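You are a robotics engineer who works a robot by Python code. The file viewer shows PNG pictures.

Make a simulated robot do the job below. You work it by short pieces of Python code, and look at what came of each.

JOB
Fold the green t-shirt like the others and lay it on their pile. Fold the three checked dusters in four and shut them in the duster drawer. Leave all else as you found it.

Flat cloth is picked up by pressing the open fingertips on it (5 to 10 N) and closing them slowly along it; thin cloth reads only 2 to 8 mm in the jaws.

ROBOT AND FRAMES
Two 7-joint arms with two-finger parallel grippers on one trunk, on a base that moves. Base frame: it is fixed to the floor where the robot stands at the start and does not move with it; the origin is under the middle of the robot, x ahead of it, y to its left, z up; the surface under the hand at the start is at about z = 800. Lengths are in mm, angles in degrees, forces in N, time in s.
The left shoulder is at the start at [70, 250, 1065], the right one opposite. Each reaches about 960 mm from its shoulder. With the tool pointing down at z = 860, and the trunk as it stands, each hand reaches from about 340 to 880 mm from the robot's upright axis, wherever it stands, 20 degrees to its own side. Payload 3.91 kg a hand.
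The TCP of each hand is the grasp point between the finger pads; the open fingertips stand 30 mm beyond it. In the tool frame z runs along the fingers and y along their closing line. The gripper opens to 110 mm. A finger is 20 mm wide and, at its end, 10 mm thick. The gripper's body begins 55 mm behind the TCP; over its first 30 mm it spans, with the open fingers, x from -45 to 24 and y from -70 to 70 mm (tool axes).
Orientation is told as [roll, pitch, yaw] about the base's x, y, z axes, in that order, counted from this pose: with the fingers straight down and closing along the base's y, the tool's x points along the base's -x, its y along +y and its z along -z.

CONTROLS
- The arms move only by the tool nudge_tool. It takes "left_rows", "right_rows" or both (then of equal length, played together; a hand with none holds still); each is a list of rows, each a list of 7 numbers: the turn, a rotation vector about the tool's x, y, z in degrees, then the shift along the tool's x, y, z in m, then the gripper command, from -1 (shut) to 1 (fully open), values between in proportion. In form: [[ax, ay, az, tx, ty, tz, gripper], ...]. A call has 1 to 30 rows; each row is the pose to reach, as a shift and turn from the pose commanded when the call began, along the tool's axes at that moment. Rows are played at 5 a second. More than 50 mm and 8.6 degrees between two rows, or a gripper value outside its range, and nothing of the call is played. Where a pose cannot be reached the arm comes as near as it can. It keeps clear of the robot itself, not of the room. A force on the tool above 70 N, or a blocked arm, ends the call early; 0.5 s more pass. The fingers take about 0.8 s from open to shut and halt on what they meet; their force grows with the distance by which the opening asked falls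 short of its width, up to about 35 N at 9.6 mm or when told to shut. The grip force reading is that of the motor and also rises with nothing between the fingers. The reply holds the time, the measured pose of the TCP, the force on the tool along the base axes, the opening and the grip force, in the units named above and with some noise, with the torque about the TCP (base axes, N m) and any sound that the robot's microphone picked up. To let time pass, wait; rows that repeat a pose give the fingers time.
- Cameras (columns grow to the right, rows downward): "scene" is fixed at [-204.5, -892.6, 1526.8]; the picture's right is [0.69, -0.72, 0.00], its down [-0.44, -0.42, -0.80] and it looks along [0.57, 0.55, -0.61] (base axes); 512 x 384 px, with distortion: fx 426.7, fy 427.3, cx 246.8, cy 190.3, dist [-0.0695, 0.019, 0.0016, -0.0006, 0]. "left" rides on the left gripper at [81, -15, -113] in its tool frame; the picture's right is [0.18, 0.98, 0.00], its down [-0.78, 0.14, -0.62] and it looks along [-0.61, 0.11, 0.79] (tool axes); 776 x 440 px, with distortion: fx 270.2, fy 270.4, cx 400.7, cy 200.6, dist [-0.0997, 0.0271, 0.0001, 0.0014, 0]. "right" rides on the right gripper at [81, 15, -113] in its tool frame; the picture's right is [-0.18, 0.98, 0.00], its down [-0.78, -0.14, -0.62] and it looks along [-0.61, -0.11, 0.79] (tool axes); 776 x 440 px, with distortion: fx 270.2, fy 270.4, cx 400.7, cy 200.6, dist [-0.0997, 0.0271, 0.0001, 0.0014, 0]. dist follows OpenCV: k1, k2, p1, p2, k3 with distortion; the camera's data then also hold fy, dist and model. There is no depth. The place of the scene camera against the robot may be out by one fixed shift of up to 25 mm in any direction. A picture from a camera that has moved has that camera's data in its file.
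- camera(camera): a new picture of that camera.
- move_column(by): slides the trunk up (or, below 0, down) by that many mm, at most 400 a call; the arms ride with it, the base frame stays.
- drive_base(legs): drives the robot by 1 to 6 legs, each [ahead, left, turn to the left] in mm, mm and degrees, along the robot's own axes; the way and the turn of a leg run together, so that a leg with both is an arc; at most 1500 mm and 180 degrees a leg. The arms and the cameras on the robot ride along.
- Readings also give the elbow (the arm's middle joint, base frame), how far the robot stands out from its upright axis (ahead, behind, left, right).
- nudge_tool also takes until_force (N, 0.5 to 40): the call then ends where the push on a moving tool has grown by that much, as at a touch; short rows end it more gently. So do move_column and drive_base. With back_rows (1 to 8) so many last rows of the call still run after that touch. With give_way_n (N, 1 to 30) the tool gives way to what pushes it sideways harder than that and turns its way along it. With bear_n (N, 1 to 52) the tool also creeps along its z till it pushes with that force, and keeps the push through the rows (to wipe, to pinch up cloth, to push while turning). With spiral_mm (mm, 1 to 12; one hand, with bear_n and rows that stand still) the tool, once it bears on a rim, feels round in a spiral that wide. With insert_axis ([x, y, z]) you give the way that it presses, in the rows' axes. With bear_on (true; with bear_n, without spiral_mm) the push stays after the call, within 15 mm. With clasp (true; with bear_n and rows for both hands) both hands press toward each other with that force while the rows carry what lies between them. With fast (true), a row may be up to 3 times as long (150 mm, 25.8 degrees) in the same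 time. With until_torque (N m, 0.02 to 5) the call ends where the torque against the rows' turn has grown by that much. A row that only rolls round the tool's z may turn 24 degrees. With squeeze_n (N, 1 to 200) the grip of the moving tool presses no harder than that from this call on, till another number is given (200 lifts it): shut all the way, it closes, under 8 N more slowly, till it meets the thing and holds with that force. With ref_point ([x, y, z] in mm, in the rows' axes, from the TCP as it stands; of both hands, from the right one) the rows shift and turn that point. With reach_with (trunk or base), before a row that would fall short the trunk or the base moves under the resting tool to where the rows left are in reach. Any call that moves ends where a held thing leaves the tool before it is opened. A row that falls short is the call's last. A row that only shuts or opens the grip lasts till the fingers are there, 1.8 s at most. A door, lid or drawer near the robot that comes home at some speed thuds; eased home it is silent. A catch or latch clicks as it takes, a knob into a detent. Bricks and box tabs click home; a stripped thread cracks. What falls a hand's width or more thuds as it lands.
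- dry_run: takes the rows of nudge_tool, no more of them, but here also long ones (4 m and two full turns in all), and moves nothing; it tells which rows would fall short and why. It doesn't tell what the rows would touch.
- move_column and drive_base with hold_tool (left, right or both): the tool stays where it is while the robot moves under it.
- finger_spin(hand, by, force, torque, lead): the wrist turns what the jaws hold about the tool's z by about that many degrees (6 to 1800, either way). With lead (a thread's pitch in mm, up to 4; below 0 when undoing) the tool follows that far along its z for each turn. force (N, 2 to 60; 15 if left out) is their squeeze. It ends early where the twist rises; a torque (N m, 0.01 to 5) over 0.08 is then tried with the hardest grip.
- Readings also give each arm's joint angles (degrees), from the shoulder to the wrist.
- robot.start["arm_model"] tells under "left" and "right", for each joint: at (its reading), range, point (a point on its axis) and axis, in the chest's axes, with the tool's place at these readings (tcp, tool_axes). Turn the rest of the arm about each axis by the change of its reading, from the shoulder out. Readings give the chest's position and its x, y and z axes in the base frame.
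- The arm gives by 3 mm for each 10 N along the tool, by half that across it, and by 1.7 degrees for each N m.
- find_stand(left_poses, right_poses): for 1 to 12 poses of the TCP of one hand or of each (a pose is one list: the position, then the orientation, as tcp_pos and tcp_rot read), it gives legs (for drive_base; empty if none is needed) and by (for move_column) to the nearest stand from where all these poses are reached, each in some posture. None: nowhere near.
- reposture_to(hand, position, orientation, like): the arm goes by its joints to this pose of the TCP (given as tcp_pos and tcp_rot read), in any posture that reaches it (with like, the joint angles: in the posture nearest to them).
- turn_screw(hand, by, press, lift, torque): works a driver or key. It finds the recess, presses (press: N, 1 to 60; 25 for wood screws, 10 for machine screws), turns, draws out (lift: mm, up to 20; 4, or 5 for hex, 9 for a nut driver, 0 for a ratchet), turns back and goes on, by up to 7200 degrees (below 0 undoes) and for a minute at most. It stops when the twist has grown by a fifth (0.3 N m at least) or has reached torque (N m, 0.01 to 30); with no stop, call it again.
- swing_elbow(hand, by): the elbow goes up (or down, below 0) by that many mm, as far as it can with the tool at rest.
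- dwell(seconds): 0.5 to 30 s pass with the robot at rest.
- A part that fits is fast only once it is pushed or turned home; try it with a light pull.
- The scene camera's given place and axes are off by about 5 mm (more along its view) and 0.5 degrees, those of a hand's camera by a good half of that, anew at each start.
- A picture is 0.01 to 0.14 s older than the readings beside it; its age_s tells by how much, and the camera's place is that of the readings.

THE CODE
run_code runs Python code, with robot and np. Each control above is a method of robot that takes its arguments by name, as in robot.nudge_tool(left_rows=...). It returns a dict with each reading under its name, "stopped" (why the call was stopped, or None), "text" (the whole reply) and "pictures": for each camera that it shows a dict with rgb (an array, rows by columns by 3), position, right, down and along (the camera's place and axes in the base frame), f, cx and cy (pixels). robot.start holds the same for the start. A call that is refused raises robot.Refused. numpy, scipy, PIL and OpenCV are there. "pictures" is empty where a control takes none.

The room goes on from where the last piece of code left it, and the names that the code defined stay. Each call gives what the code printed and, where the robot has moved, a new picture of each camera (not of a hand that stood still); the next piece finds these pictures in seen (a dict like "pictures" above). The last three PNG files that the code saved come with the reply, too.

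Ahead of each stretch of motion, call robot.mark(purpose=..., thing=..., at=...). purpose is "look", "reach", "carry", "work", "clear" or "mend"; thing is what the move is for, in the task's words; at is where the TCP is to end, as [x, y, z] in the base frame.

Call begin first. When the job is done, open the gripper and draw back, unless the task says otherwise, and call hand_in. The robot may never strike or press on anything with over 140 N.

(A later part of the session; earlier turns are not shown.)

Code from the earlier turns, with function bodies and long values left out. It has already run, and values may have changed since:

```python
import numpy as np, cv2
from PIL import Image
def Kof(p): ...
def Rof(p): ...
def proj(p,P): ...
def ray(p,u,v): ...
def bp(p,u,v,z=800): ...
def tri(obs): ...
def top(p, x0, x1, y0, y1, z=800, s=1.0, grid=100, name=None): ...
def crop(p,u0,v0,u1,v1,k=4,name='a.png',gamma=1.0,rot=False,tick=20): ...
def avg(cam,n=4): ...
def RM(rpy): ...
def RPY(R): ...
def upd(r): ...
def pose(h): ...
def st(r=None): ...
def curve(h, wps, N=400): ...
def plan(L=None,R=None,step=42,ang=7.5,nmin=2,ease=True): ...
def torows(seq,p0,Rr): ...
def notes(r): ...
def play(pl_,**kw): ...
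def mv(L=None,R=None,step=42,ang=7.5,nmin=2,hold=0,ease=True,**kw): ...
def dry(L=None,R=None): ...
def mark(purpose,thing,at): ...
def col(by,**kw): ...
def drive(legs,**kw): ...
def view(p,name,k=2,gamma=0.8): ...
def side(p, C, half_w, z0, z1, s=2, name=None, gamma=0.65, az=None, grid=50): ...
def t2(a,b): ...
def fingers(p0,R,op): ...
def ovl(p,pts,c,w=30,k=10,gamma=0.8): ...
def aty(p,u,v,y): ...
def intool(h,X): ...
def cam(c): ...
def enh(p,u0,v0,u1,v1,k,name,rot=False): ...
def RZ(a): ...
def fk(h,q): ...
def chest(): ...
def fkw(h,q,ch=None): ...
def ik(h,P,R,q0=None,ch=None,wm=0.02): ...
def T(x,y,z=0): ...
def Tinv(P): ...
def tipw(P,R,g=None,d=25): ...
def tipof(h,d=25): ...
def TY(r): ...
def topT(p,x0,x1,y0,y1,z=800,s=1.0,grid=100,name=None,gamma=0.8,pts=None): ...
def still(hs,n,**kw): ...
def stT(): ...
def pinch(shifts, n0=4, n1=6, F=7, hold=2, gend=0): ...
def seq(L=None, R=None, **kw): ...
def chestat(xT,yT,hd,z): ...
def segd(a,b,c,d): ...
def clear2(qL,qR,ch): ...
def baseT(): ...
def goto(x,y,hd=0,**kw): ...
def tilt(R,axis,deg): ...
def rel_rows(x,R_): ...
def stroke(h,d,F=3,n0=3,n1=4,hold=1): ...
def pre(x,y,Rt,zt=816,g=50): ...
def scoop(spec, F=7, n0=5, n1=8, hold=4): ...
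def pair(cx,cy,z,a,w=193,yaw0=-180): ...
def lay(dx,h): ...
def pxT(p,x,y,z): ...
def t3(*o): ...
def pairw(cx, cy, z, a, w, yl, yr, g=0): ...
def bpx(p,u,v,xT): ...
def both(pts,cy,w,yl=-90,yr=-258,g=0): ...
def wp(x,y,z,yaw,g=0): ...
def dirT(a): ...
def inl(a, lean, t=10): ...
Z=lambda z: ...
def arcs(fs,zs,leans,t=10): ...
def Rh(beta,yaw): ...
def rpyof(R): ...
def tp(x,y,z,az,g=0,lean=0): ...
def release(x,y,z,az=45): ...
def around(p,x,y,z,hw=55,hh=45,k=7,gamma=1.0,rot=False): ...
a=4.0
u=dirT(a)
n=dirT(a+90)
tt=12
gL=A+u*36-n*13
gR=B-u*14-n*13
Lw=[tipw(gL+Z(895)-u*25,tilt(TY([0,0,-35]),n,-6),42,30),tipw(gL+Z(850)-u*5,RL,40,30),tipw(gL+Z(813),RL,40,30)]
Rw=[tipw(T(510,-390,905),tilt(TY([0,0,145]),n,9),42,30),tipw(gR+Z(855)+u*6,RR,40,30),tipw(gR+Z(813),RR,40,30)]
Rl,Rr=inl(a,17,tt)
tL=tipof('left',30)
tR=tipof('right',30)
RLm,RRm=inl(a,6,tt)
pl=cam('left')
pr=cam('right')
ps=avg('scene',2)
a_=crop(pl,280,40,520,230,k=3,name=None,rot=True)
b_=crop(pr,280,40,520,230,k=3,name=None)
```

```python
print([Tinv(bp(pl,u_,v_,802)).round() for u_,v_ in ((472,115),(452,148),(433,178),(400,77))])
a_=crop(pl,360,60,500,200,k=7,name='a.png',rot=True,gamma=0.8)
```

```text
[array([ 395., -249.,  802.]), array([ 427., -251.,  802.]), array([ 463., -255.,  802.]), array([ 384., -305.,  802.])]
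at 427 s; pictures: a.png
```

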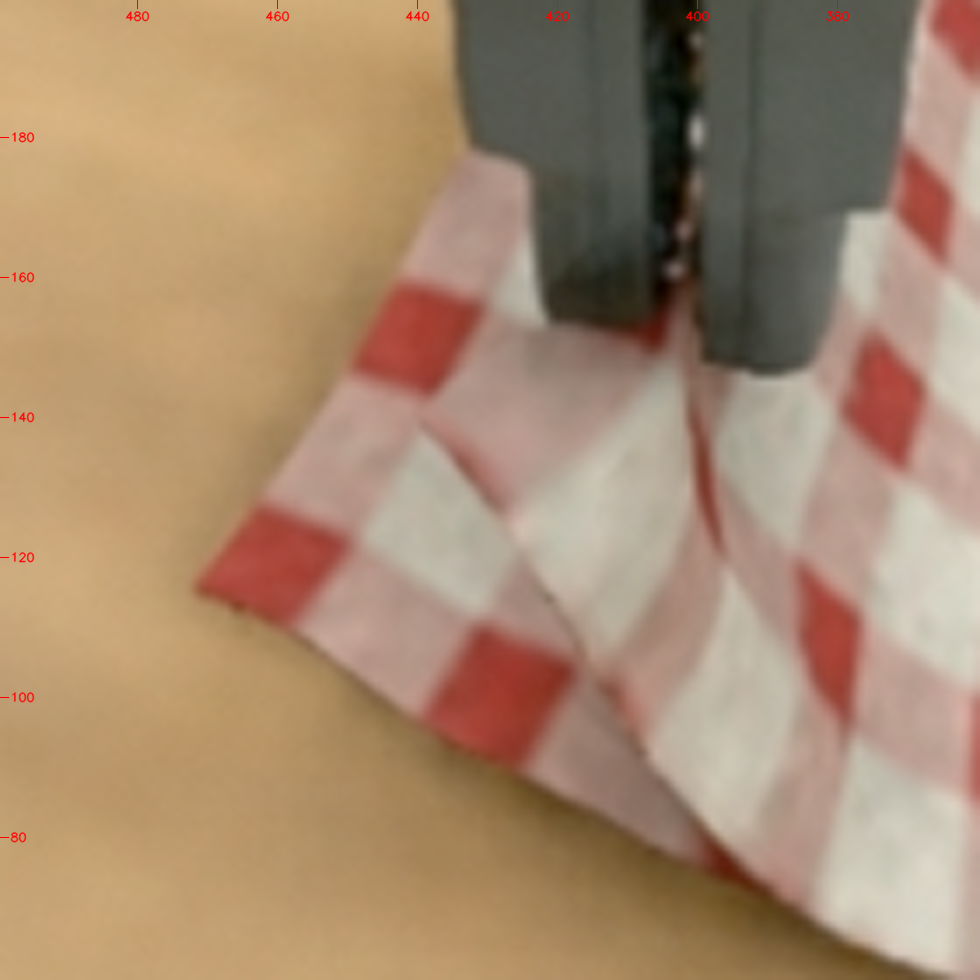

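```python
mark('mend','red checked duster',gL+Z(835))
Rl,Rr=inl(a,7,tt)
r=mv([tipw(T(407,-275,812),Rl,0,30)],[tipw(T(498,-267,808),Rr,0,30)],step=25)
Rl2=inl(a,7,tt)[0]
r=seq([tipw(T(406,-268,813),Rl2,14,30),tipw(T(404,-260,815),Rl2,30,30),tipw(T(402,-258,820),Rl2,42,30),tipw(T(400,-259,822),Rl2,44,30)],None); stT()
pl=avg('left',2)
crop(pl,300,70,520,230,k=5,name='a.png',rot=True,gamma=0.8)
topT(pl,350,480,-330,-210,z=803,s=7,grid=10,name='b.png')
```

```text
> left joints allow a turn about the tool's z of: [290.0, -150.0]
  > right joints allow a turn about the tool's z of: [300.0, -50.0]
  > left joints allow a turn about the tool's z of: [290.0, -150.0]
L T [ 392.  -256.2  850.6] [-7.2, -11.9, 0.4] F [-0.3, -0.2, 0.7] op 43.9 0.0 q [53, 37, -84, 115, 45, -78, 83]
R T [ 502.9 -262.   837.8] [7.0, -11.9, 177.8] F [-0.6, 0.5, -1.2] op 3.0 35.0 q [70, -6, -97, 53, 83, -87, -122]
at 429 s; pictures: scene, right, left, a.png, b.png
```

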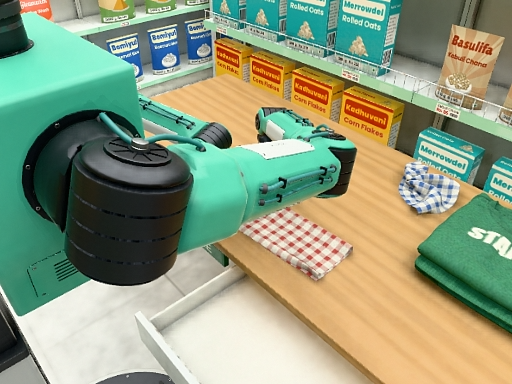

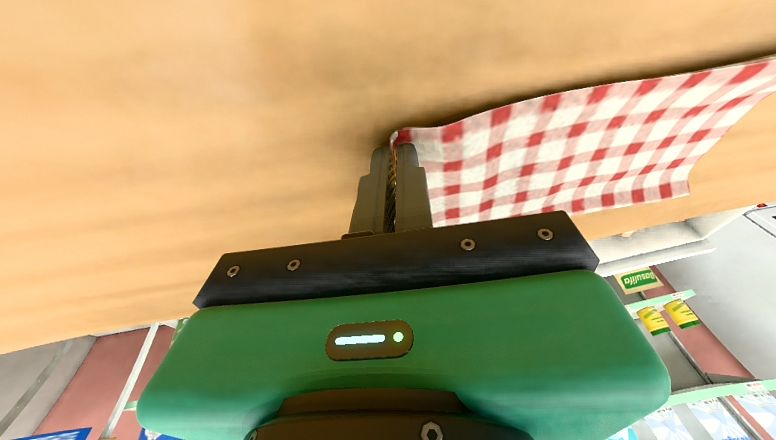

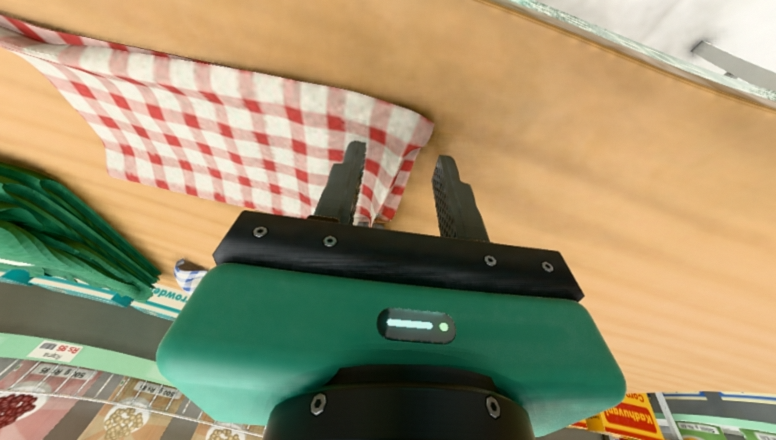

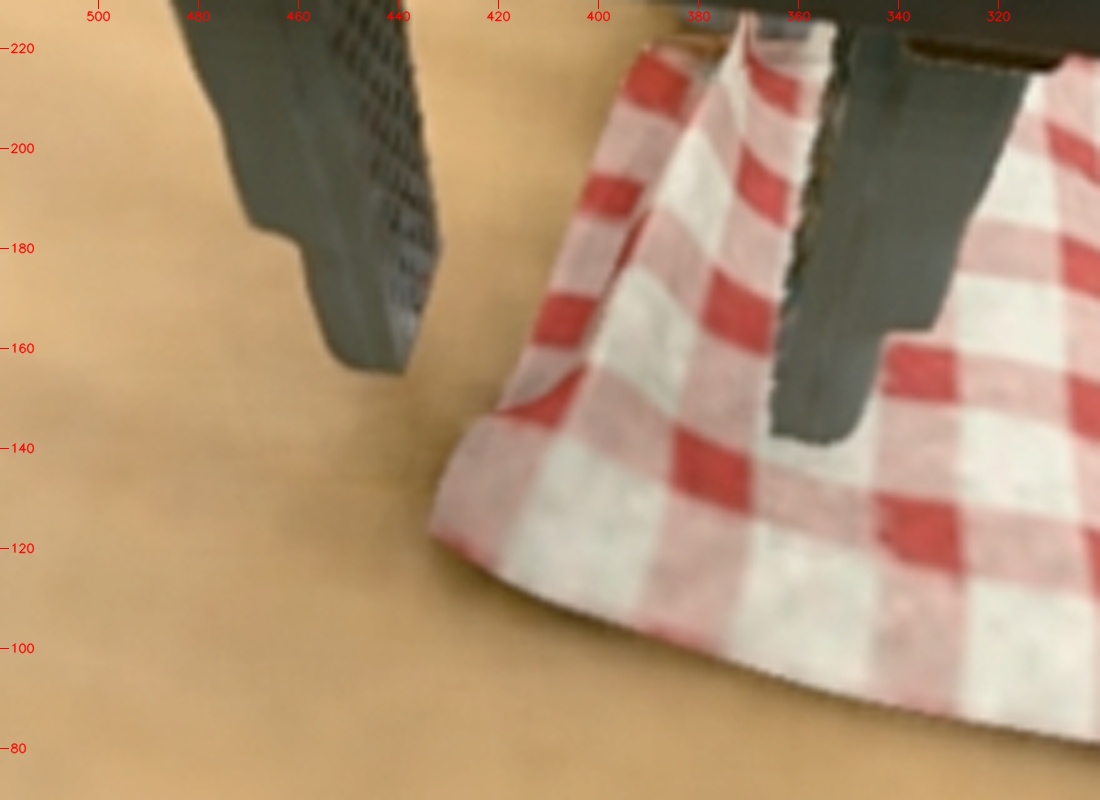

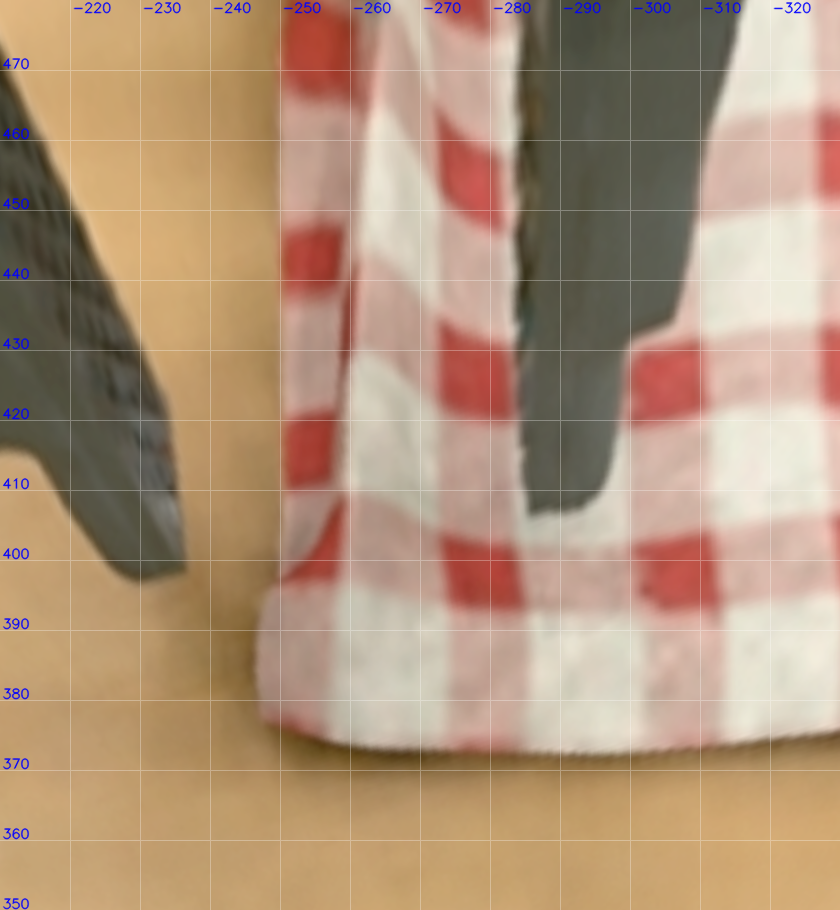

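```python
Rl=inl(a,3.6,2)[0]; Rr=inl(a,4,22)[1]
Lw=[tipw(T(398,-261,811),Rl,42,30)]; Rw=[tipw(T(498,-267,810),Rr,0,30)]
dry(Lw,Rw)
r=mv(Lw,Rw,ang=5); stT()
r=scoop({'left':(-u,3.0,-n*16)},F=8,n0=5,n1=8,hold=4); stT()
mark('work','red checked duster',(gL+gR)/2-n*250+Z(843))
tL=tipof('left',30); tR=tipof('right',30); print(Tinv(tL).round(1),Tinv(tR).round(1))
r=mv([tipw(T(400,-290,850),inl(a,6,9)[0],0,30)],[tipw(T(497,-283,850),inl(a,6,14)[1],0,30)],step=25); stT()
pl=cam('left');pr=cam('right'); ps=avg('scene',2)
a_=crop(pl,280,40,520,230,k=3,name=None,rot=True); b_=crop(pr,280,40,520,230,k=3,name=None)
Image.fromarray(np.hstack([a_,b_])).save('a.png')
topT(ps,340,580,-590,-300,z=804,s=3,grid=20,name='b.png')
```

```text
every row is in reach
  > left joints allow a turn about the tool's z of: [260.0, -150.0]
  > right joints allow a turn about the tool's z of: [300.0, -40.0]
L T [ 396.7 -258.8  841.6] [-3.6, -2.1, -0.5] F [-0.8, -1.2, -0.2] op 42.7 0.1 q [54, 34, -83, 108, 56, -82, 78]
R T [ 509.9 -262.9  836.5] [4.3, -21.9, 177.6] F [0.4, 0.0, -0.4] op 3.0 35.0 q [68, -10, -93, 41, 89, -92, -132]
  > left joints allow a turn about the tool's z of: [270.0, -150.0]
L T [ 398.9 -266.1  832.2] [-16.7, -1.8, -0.1] F [-0.1, 4.5, 5.8] op 2.9 34.7 q [49, 38, -79, 108, 58, -69, 72]
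R T [ 509.6 -262.6  836.6] [4.4, -21.9, 177.6] F [0.3, -0.1, 0.4] op 3.0 35.0 q [68, -10, -93, 41, 89, -92, -132]
[ 400.5 -274.6  803.5] [ 498.5 -265.3  808.8]
  > left joints allow a turn about the tool's z of: [290.0, -150.0]
  > right joints allow a turn about the tool's z of: [290.0, -50.0]
L T [ 393.5 -289.1  876.9] [-6.5, -8.8, 0.5] F [0.3, 0.5, 0.7] op 2.8 34.1 q [54, 32, -81, 114, 50, -84, 84]
R T [ 504.  -282.1  879.6] [6.1, -14.1, 177.6] F [-0.1, 0.4, 0.5] op 3.0 35.2 q [73, -2, -95, 60, 86, -90, -121]
at 436 s; pictures: scene, right, left, a.png, b.png
```

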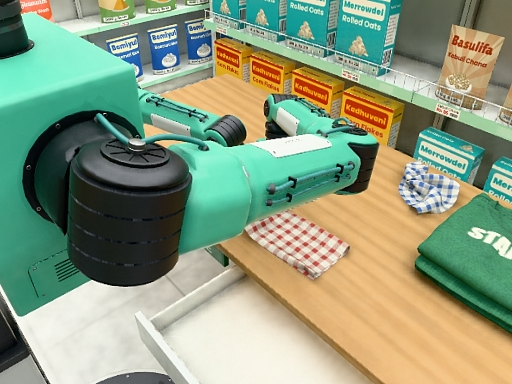

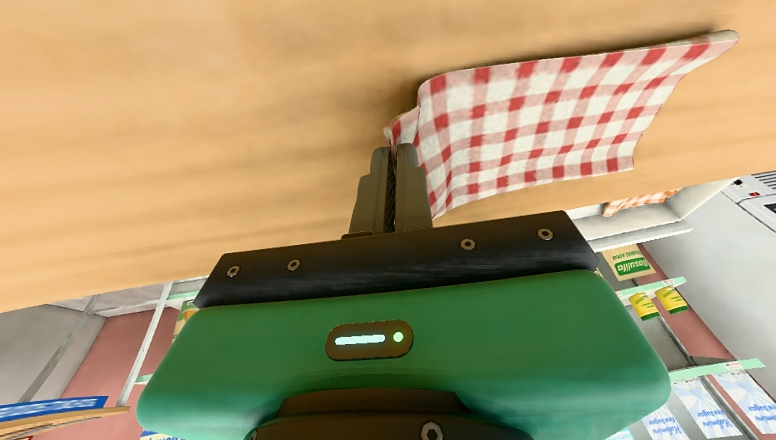

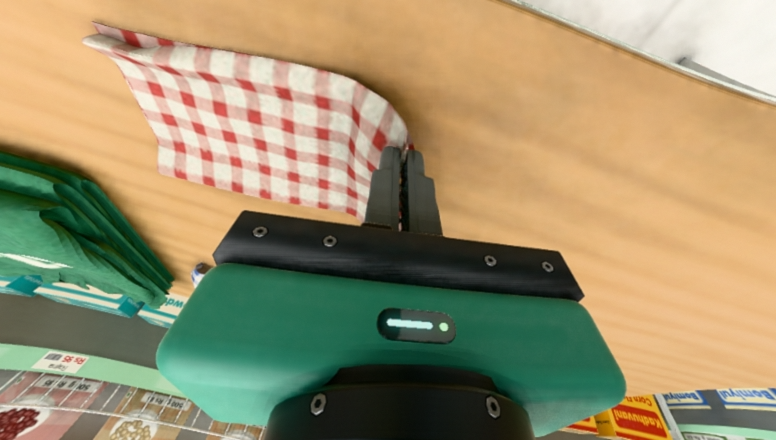

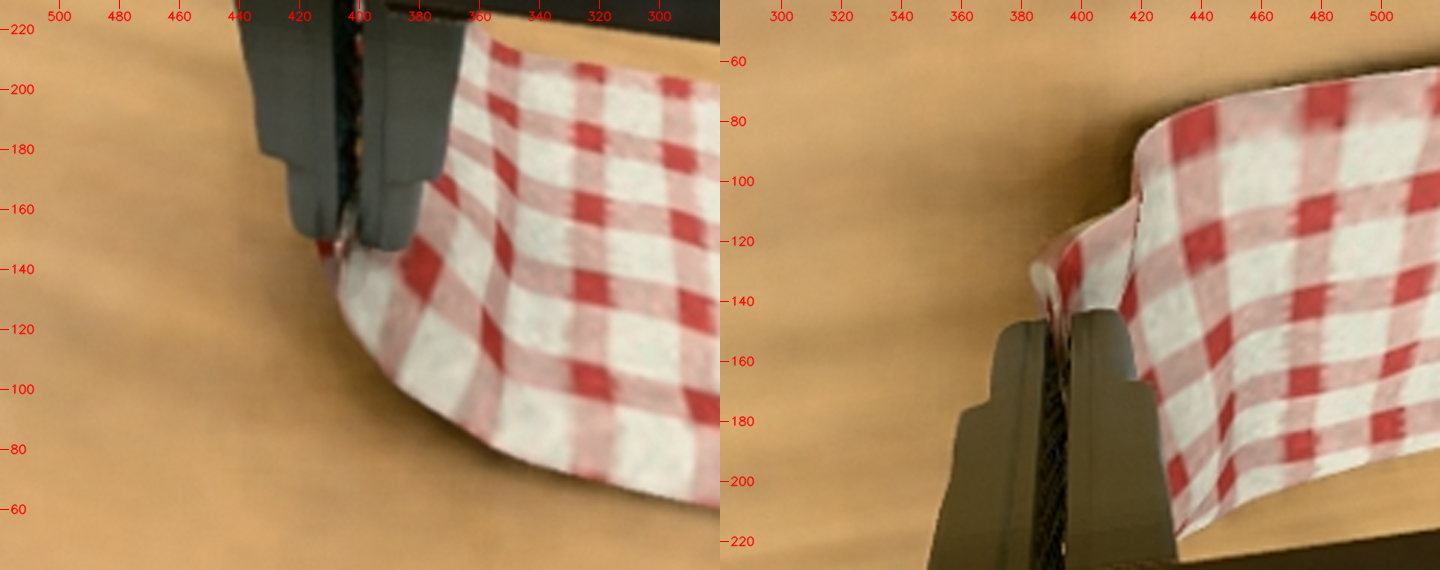

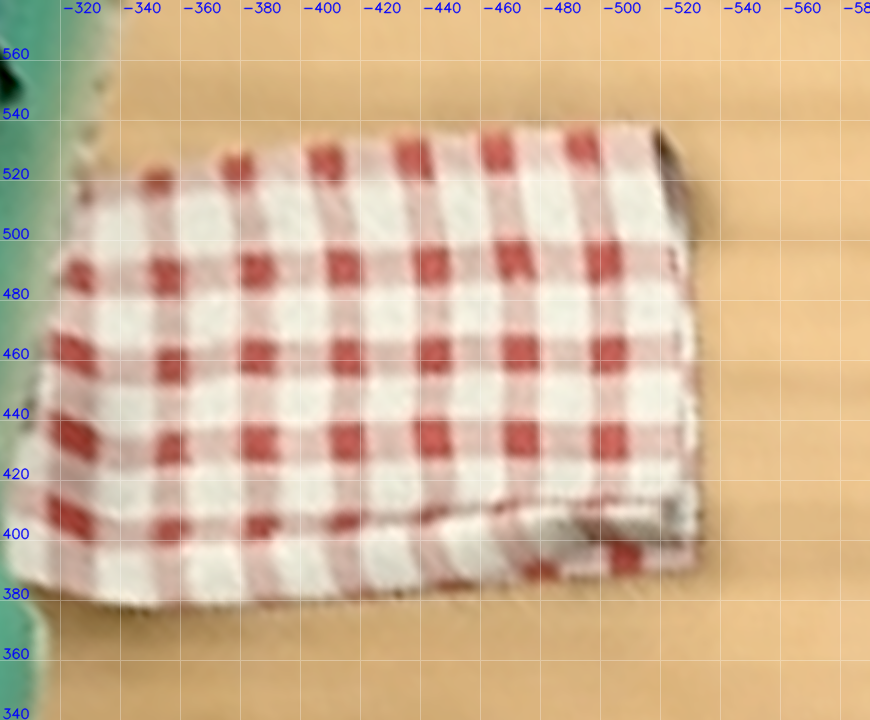

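```python
tL=tipof('left',30); tR=tipof('right',30)
eL=T(409,-511,0); eR=T(508,-504,0); sL=tL*[1,1,0]; sR=tR*[1,1,0]
L_,R_=arcs([0.2,0.45,0.75,1.0],[890,905,878,822],[2,-4,-10,-15],11)
r=mv(L_,R_,step=28); stT()
print(Tinv(tipof('left',30)).round(1),Tinv(tipof('right',30)).round(1))
pl=avg('left',2);pr=avg('right',2)
a_=crop(pl,290,70,590,240,k=3,name=None,rot=True); b_=crop(pr,220,70,520,240,k=3,name=None)
Image.fromarray(np.hstack([a_,b_])).save('a.png')
a_=topT(pl,350,500,-570,-360,z=806,s=3.6,grid=20); b_=topT(pr,420,570,-570,-360,z=806,s=3.6,grid=20)
Image.fromarray(np.hstack([a_,b_])).save('b.png')
```

```text
> left joints allow a turn about the tool's z of: [270.0, -100.0]
  > right joints allow a turn about the tool's z of: [310.0, -30.0]
L T [ 402.7 -519.4  848.7] [15.2, -10.5, -3.7] F [0.9, 0.3, -0.6] op 2.8 34.1 q [60, -11, -91, 73, 49, -100, 87]
R T [ 514.3 -510.4  851.4] [-15.2, -10.3, -178.0] F [-0.3, 0.2, -0.3] op 2.8 35.3 q [66, 34, -87, 81, 90, -75, -141]
[ 407.8 -511.5  820.2] [ 508.2 -503.2  822.9]
at 439 s; pictures: scene, right, left, a.png, b.png
```

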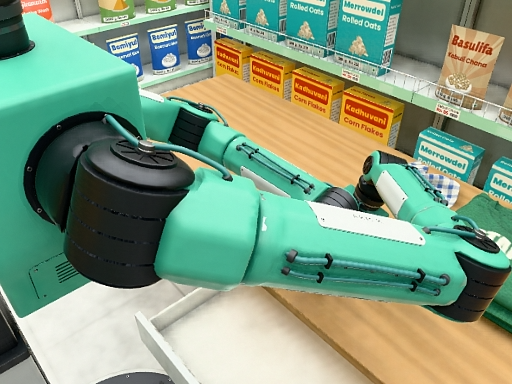

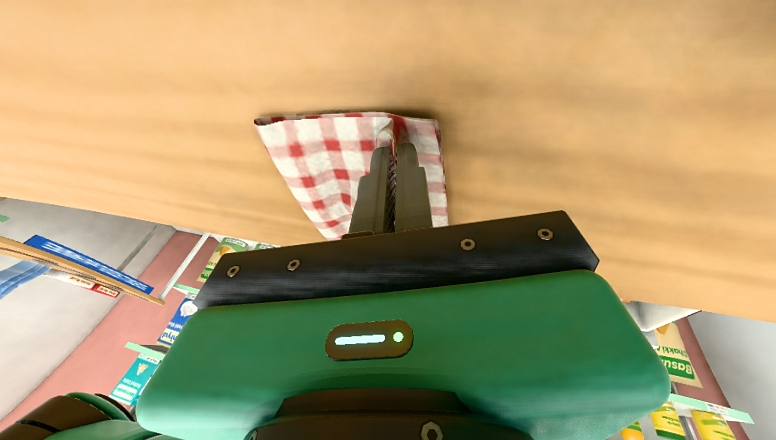

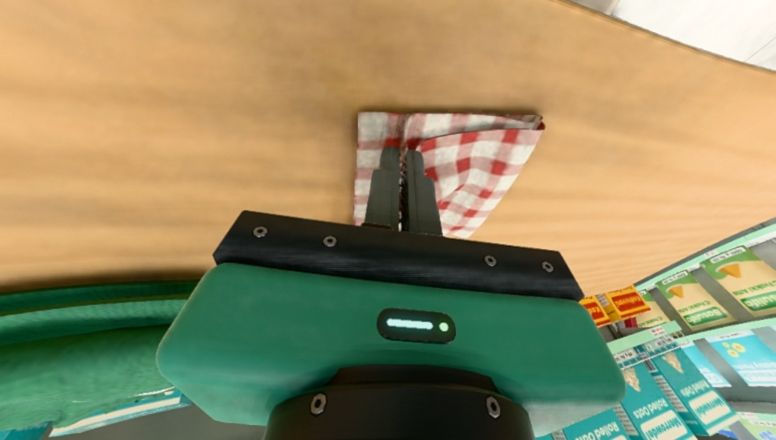

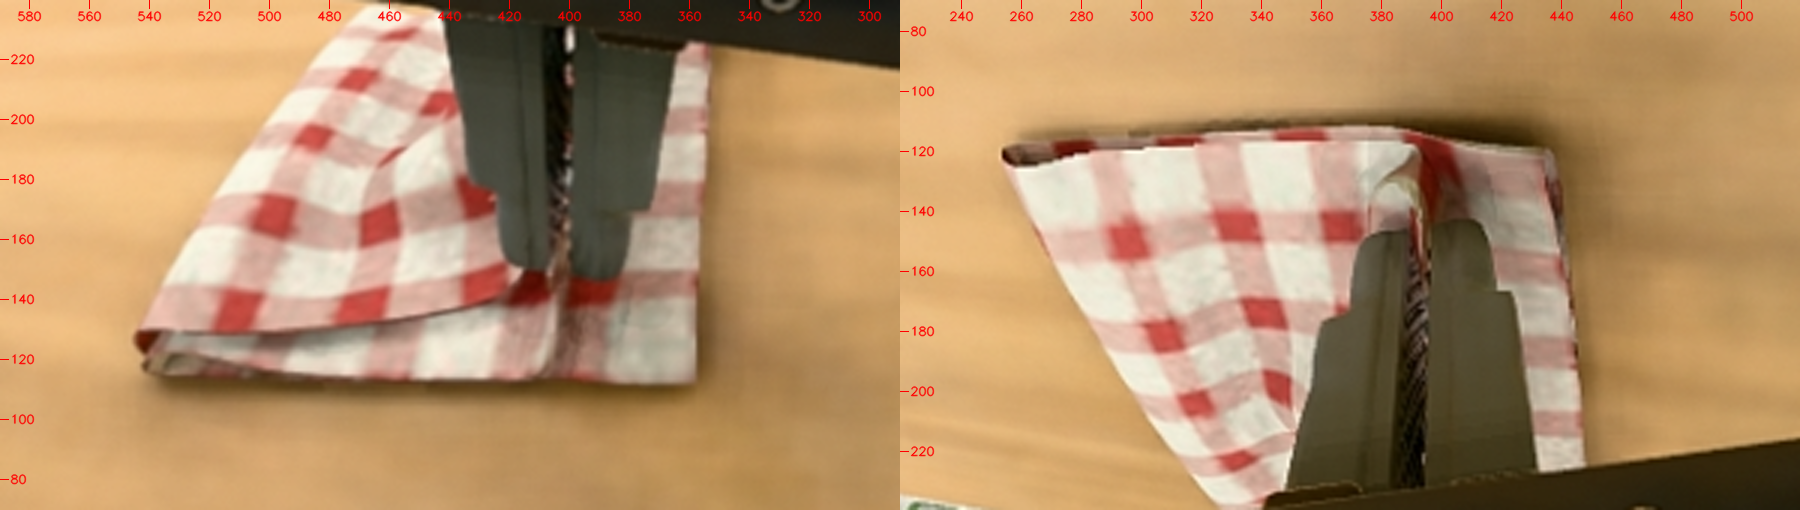

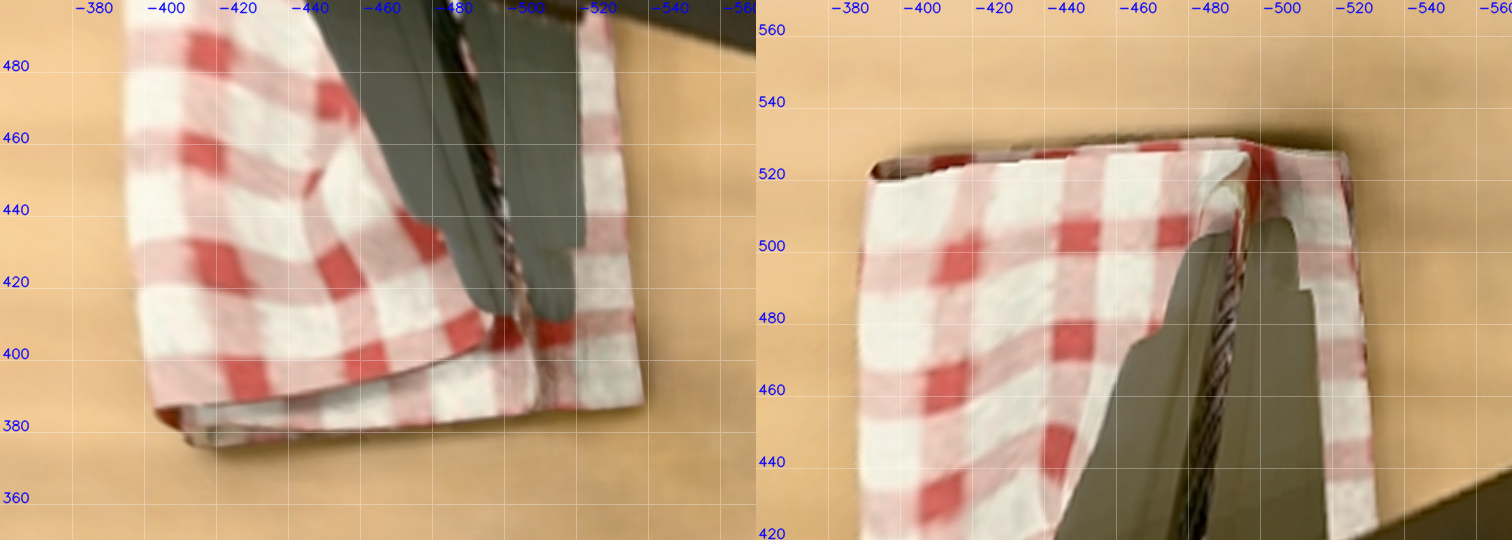

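```python
mark('clear','red checked duster',T(460,-550,930))
tL=tipof('left',30)*[1,1,0]; tR=tipof('right',30)*[1,1,0]
rows=[(0,816,-12,0),(-6,815,-8,14),(-14,815,-4,28),(-22,815,0,30),(-33,815,0,30),(-44,817,0,30),(-50,835,0,32),(-50,870,0,36),(-40,900,0,40)]
L_=[tipw(tL+n*d_+Z(z)-u*max(0,z-820)*0.2,inl(a,l,11)[0],g,30) for d_,z,l,g in rows]
R_=[tipw(tR+n*d_+Z(z)+u*max(0,z-820)*0.2,inl(a,l,11)[1],g,30) for d_,z,l,g in rows]
r=seq(L_,R_); stT()
pl=avg('left',2);pr=avg('right',2)
a_=topT(pl,340,580,-590,-350,z=808,s=3.2,grid=20); b_=topT(pr,340,580,-590,-350,z=808,s=3.2,grid=20)
Image.fromarray(np.hstack([a_,b_])).save('a.png')
```

```text
> left joints allow a turn about the tool's z of: [270.0, -100.0]
  > right joints allow a turn about the tool's z of: [300.0, -30.0]
L T [ 388.8 -551.1  932. ] [0.2, -11.2, -1.1] F [0.2, 0.3, -0.2] op 39.8 0.1 q [62, -8, -84, 85, 50, -98, 93]
R T [ 534.3 -540.7  927.3] [0.0, -11.1, 179.5] F [0.4, -0.6, 0.0] op 40.0 0.1 q [76, 33, -91, 83, 88, -88, -134]
at 441 s; pictures: scene, right, left, a.png
```

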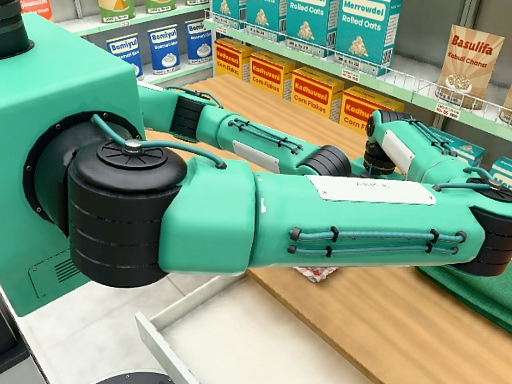

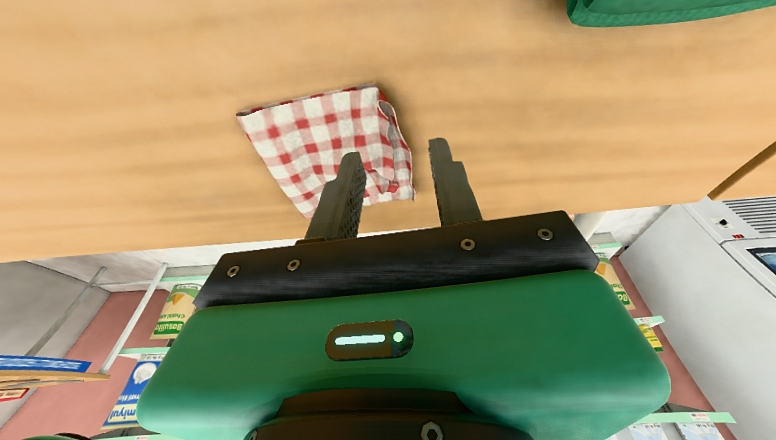

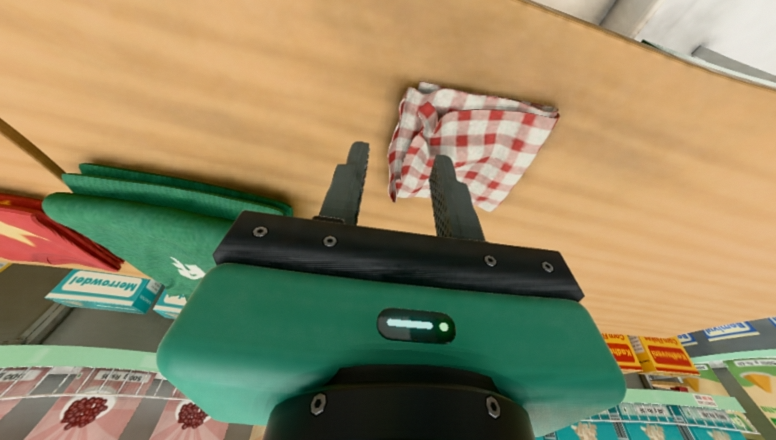

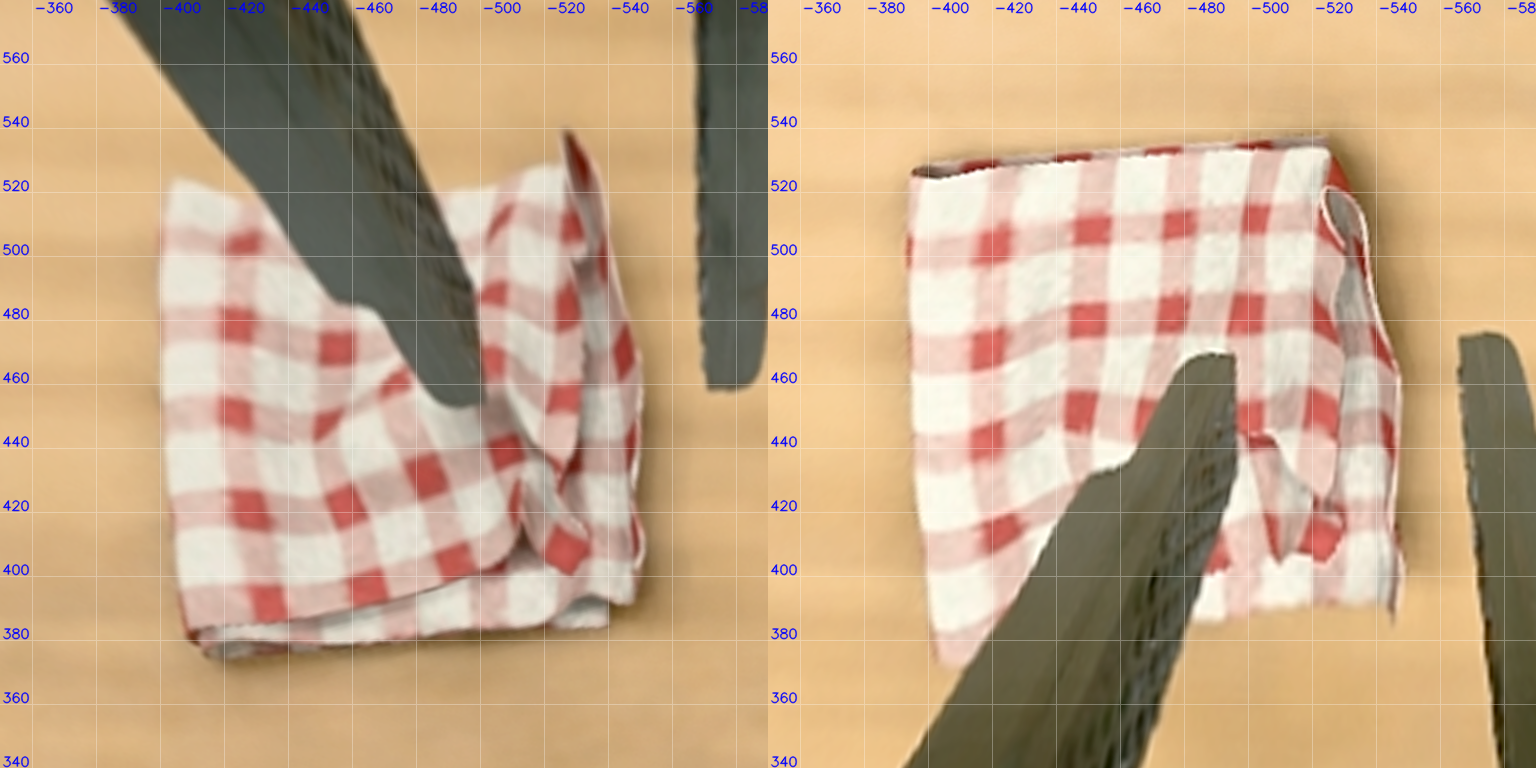

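```python
mark('reach','red checked duster',T(408,-527,835))
d=49; dv=dirT(d); wv=dirT(d-90)
Cc=T(391,-541,0)   # middle of the corners
s0=min(np.dot(T(385,-540,0),dv),np.dot(T(392,-547,0),dv))
gap=62; gC=Cc+dv*(s0-7+gap/2-np.dot(Cc,dv)); print(Tinv(gC))
Rd=tilt(TY([0,0,d+90]),wv,np.degrees(np.arcsin(5/(gap+10))))
Lw=[(T(385,-420,985),TY([0,0,0]),40),(T(390,-280,1000),TY([0,0,-15]),40),(T(395,-180,1000),TY([0,0,-25]),40)]
Rw=[(T(515,-540,945),tilt(TY([0,0,175]),n,6),48),tipw(gC+Z(880)+u*30,TY([0,0,150]),60,30),tipw(gC+Z(826),Rd,gap,30)]
dry(Lw,Rw)
r=mv(Lw,Rw); stT()
pr=avg('right',2); crop(pr,220,20,520,240,k=5,name='a.png')
topT(pr,350,480,-580,-450,z=805,s=7,grid=10,name='b.png')
```

```text
[ 404.21 -525.81    0.  ]
every row is in reach
  > left joints allow a turn about the tool's z of: [220.0, -130.0]
  > right joints allow a turn about the tool's z of: [280.0, -110.0]
L T [ 394.6 -182.   999.3] [-0.2, -0.2, -29.5] F [0.0, 0.1, 0.4] op 39.8 0.2 q [68, 45, -76, 120, 76, -95, 47]
R T [ 402.6 -527.3  857.6] [-3.8, -0.3, 134.0] F [-0.3, -0.2, -0.3] op 62.0 0.1 q [65, 44, -94, 112, 64, -74, -67]
at 445 s; pictures: scene, right, left, a.png, b.png
```

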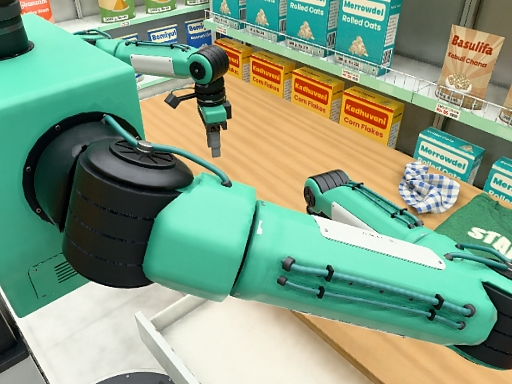

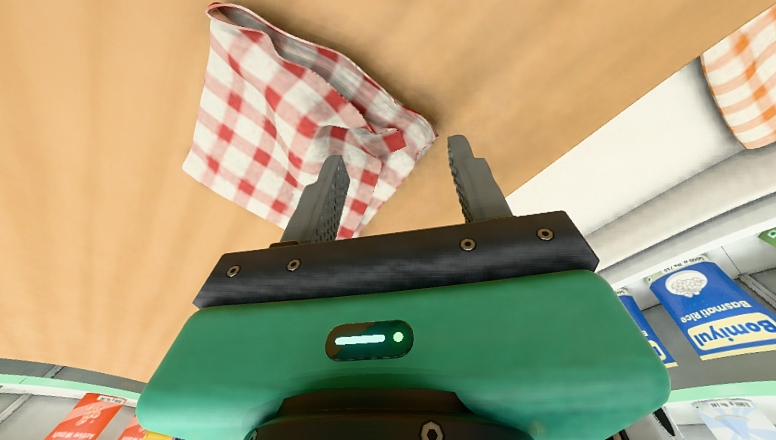

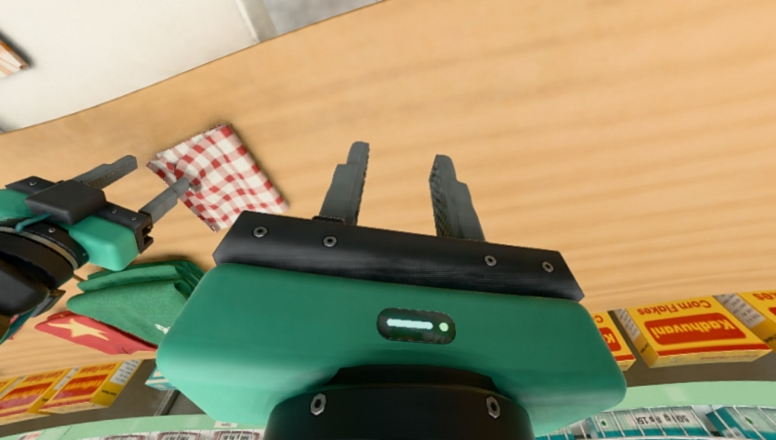

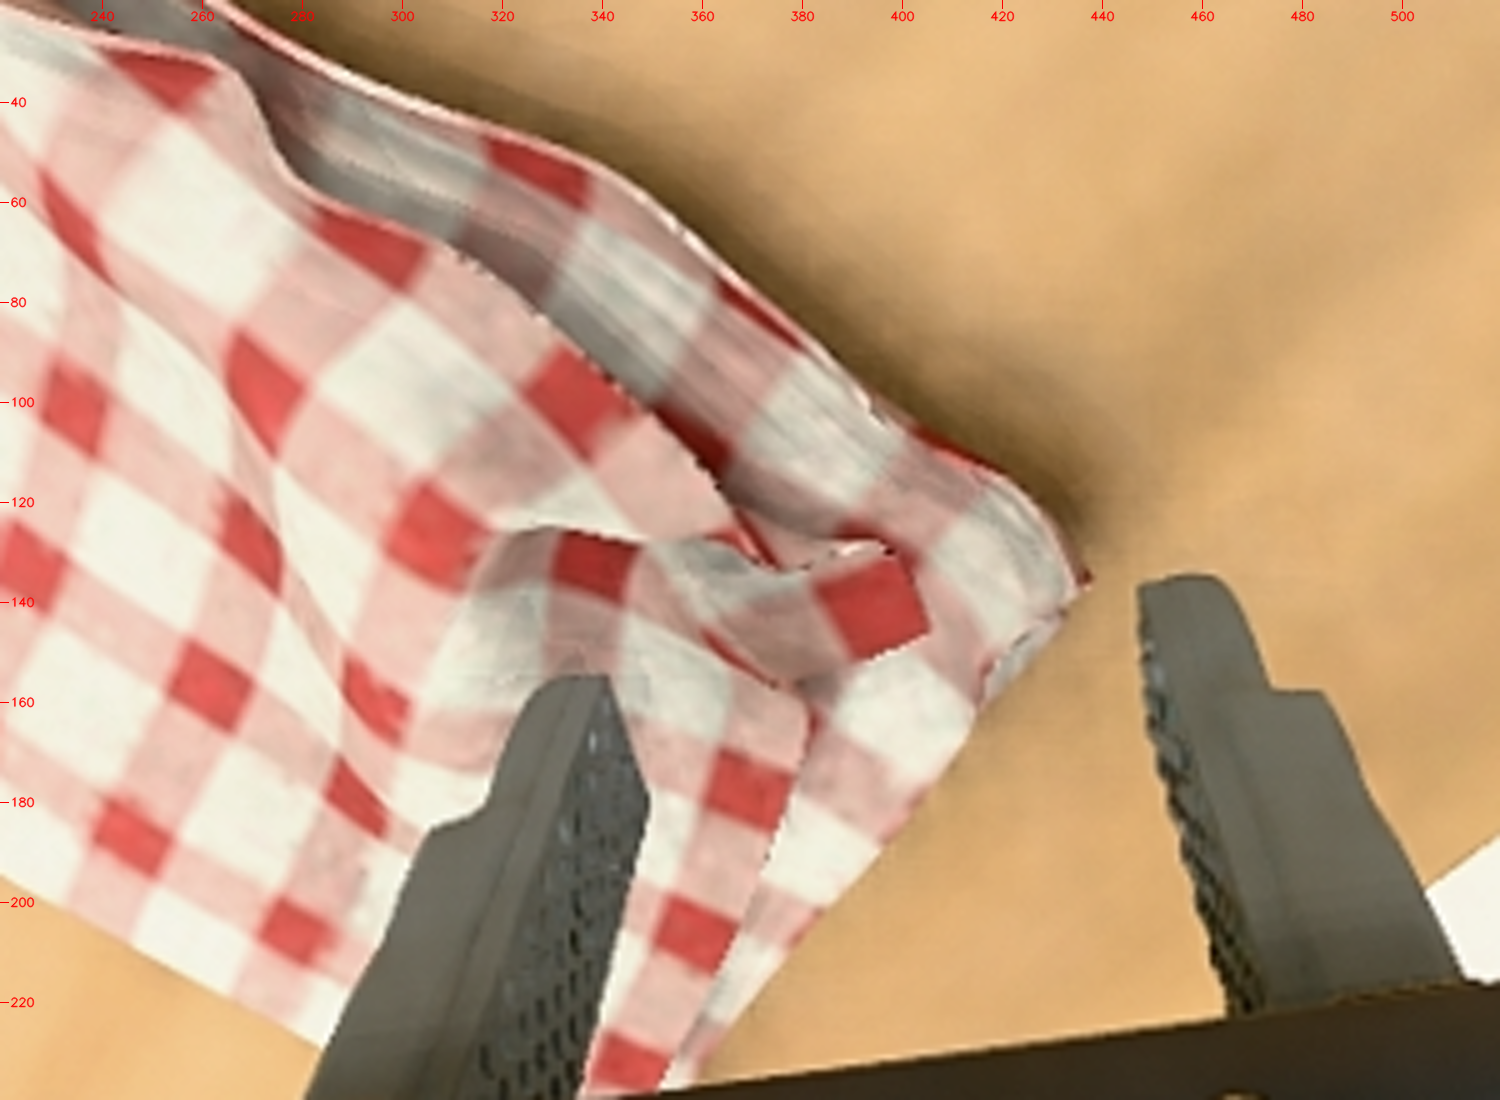

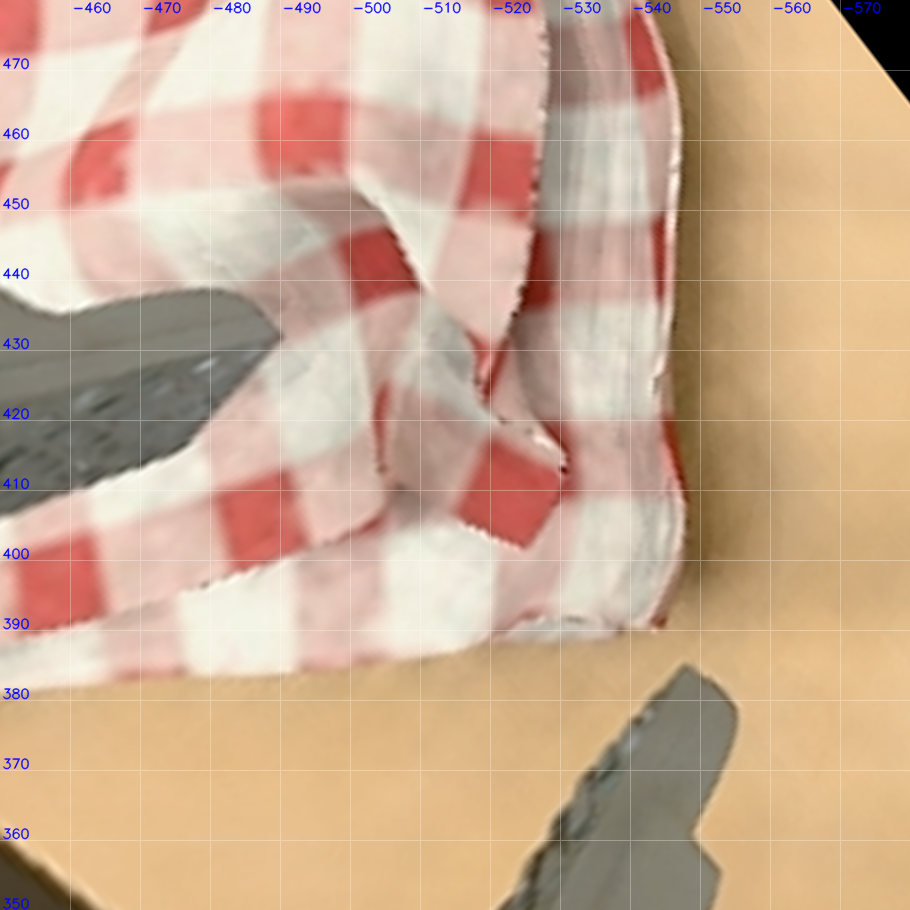

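```python
gap=66; gC2=gC+dv*2
Rd=tilt(TY([0,0,d+90]),wv,np.degrees(np.arcsin(5/(gap+10))))
r=mv(None,[tipw(gC2+Z(812),Rd,gap,30)],step=20)
r=scoop({'right':(wv,5.0,dv*21)},F=8,n0=4,n1=9,hold=5); stT()
t_=tipof('right',30); print(Tinv(t_).round(1))
mark('carry','red checked duster',T(145,-660,740))
r=mv(None,[tipw(t_+Z(60)+dv*8,tilt(TY([0,0,d+90]),wv,10),0,30)],step=28); stT()
pr=cam('right'); pl=cam('left')
crop(pr,220,0,520,240,k=4,name='a.png'); Image.fromarray(around(pl,430,-495,830,hw=80,hh=65,k=6,rot=True)).save('b.png')
```

```text
> right joints allow a turn about the tool's z of: [310.0, -110.0]
  > right joints allow a turn about the tool's z of: [310.0, -140.0]
L T [ 394.2 -182.3  999.5] [-0.3, -0.3, -29.6] F [0.0, -0.8, 0.1] op 39.8 0.0 q [68, 45, -76, 120, 76, -95, 47]
R T [ 412.8 -513.6  831.8] [-16.8, 0.2, 134.4] F [-2.3, -1.8, 7.9] op 4.1 35.0 q [60, 46, -93, 112, 54, -60, -67]
[ 418.6 -507.1  803.1]
  > right joints allow a turn about the tool's z of: [280.0, -110.0]
L T [ 394.6 -182.   999.3] [-0.3, -0.3, -29.6] F [0.0, 0.1, -0.4] op 39.8 0.1 q [68, 45, -76, 120, 76, -95, 47]
R T [ 420.1 -506.   890.7] [-10.3, -0.1, 133.8] F [-0.5, 0.3, 0.2] op 4.1 34.6 q [66, 44, -91, 113, 63, -72, -66]
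at 452 s; pictures: scene, right, a.png, b.png
```

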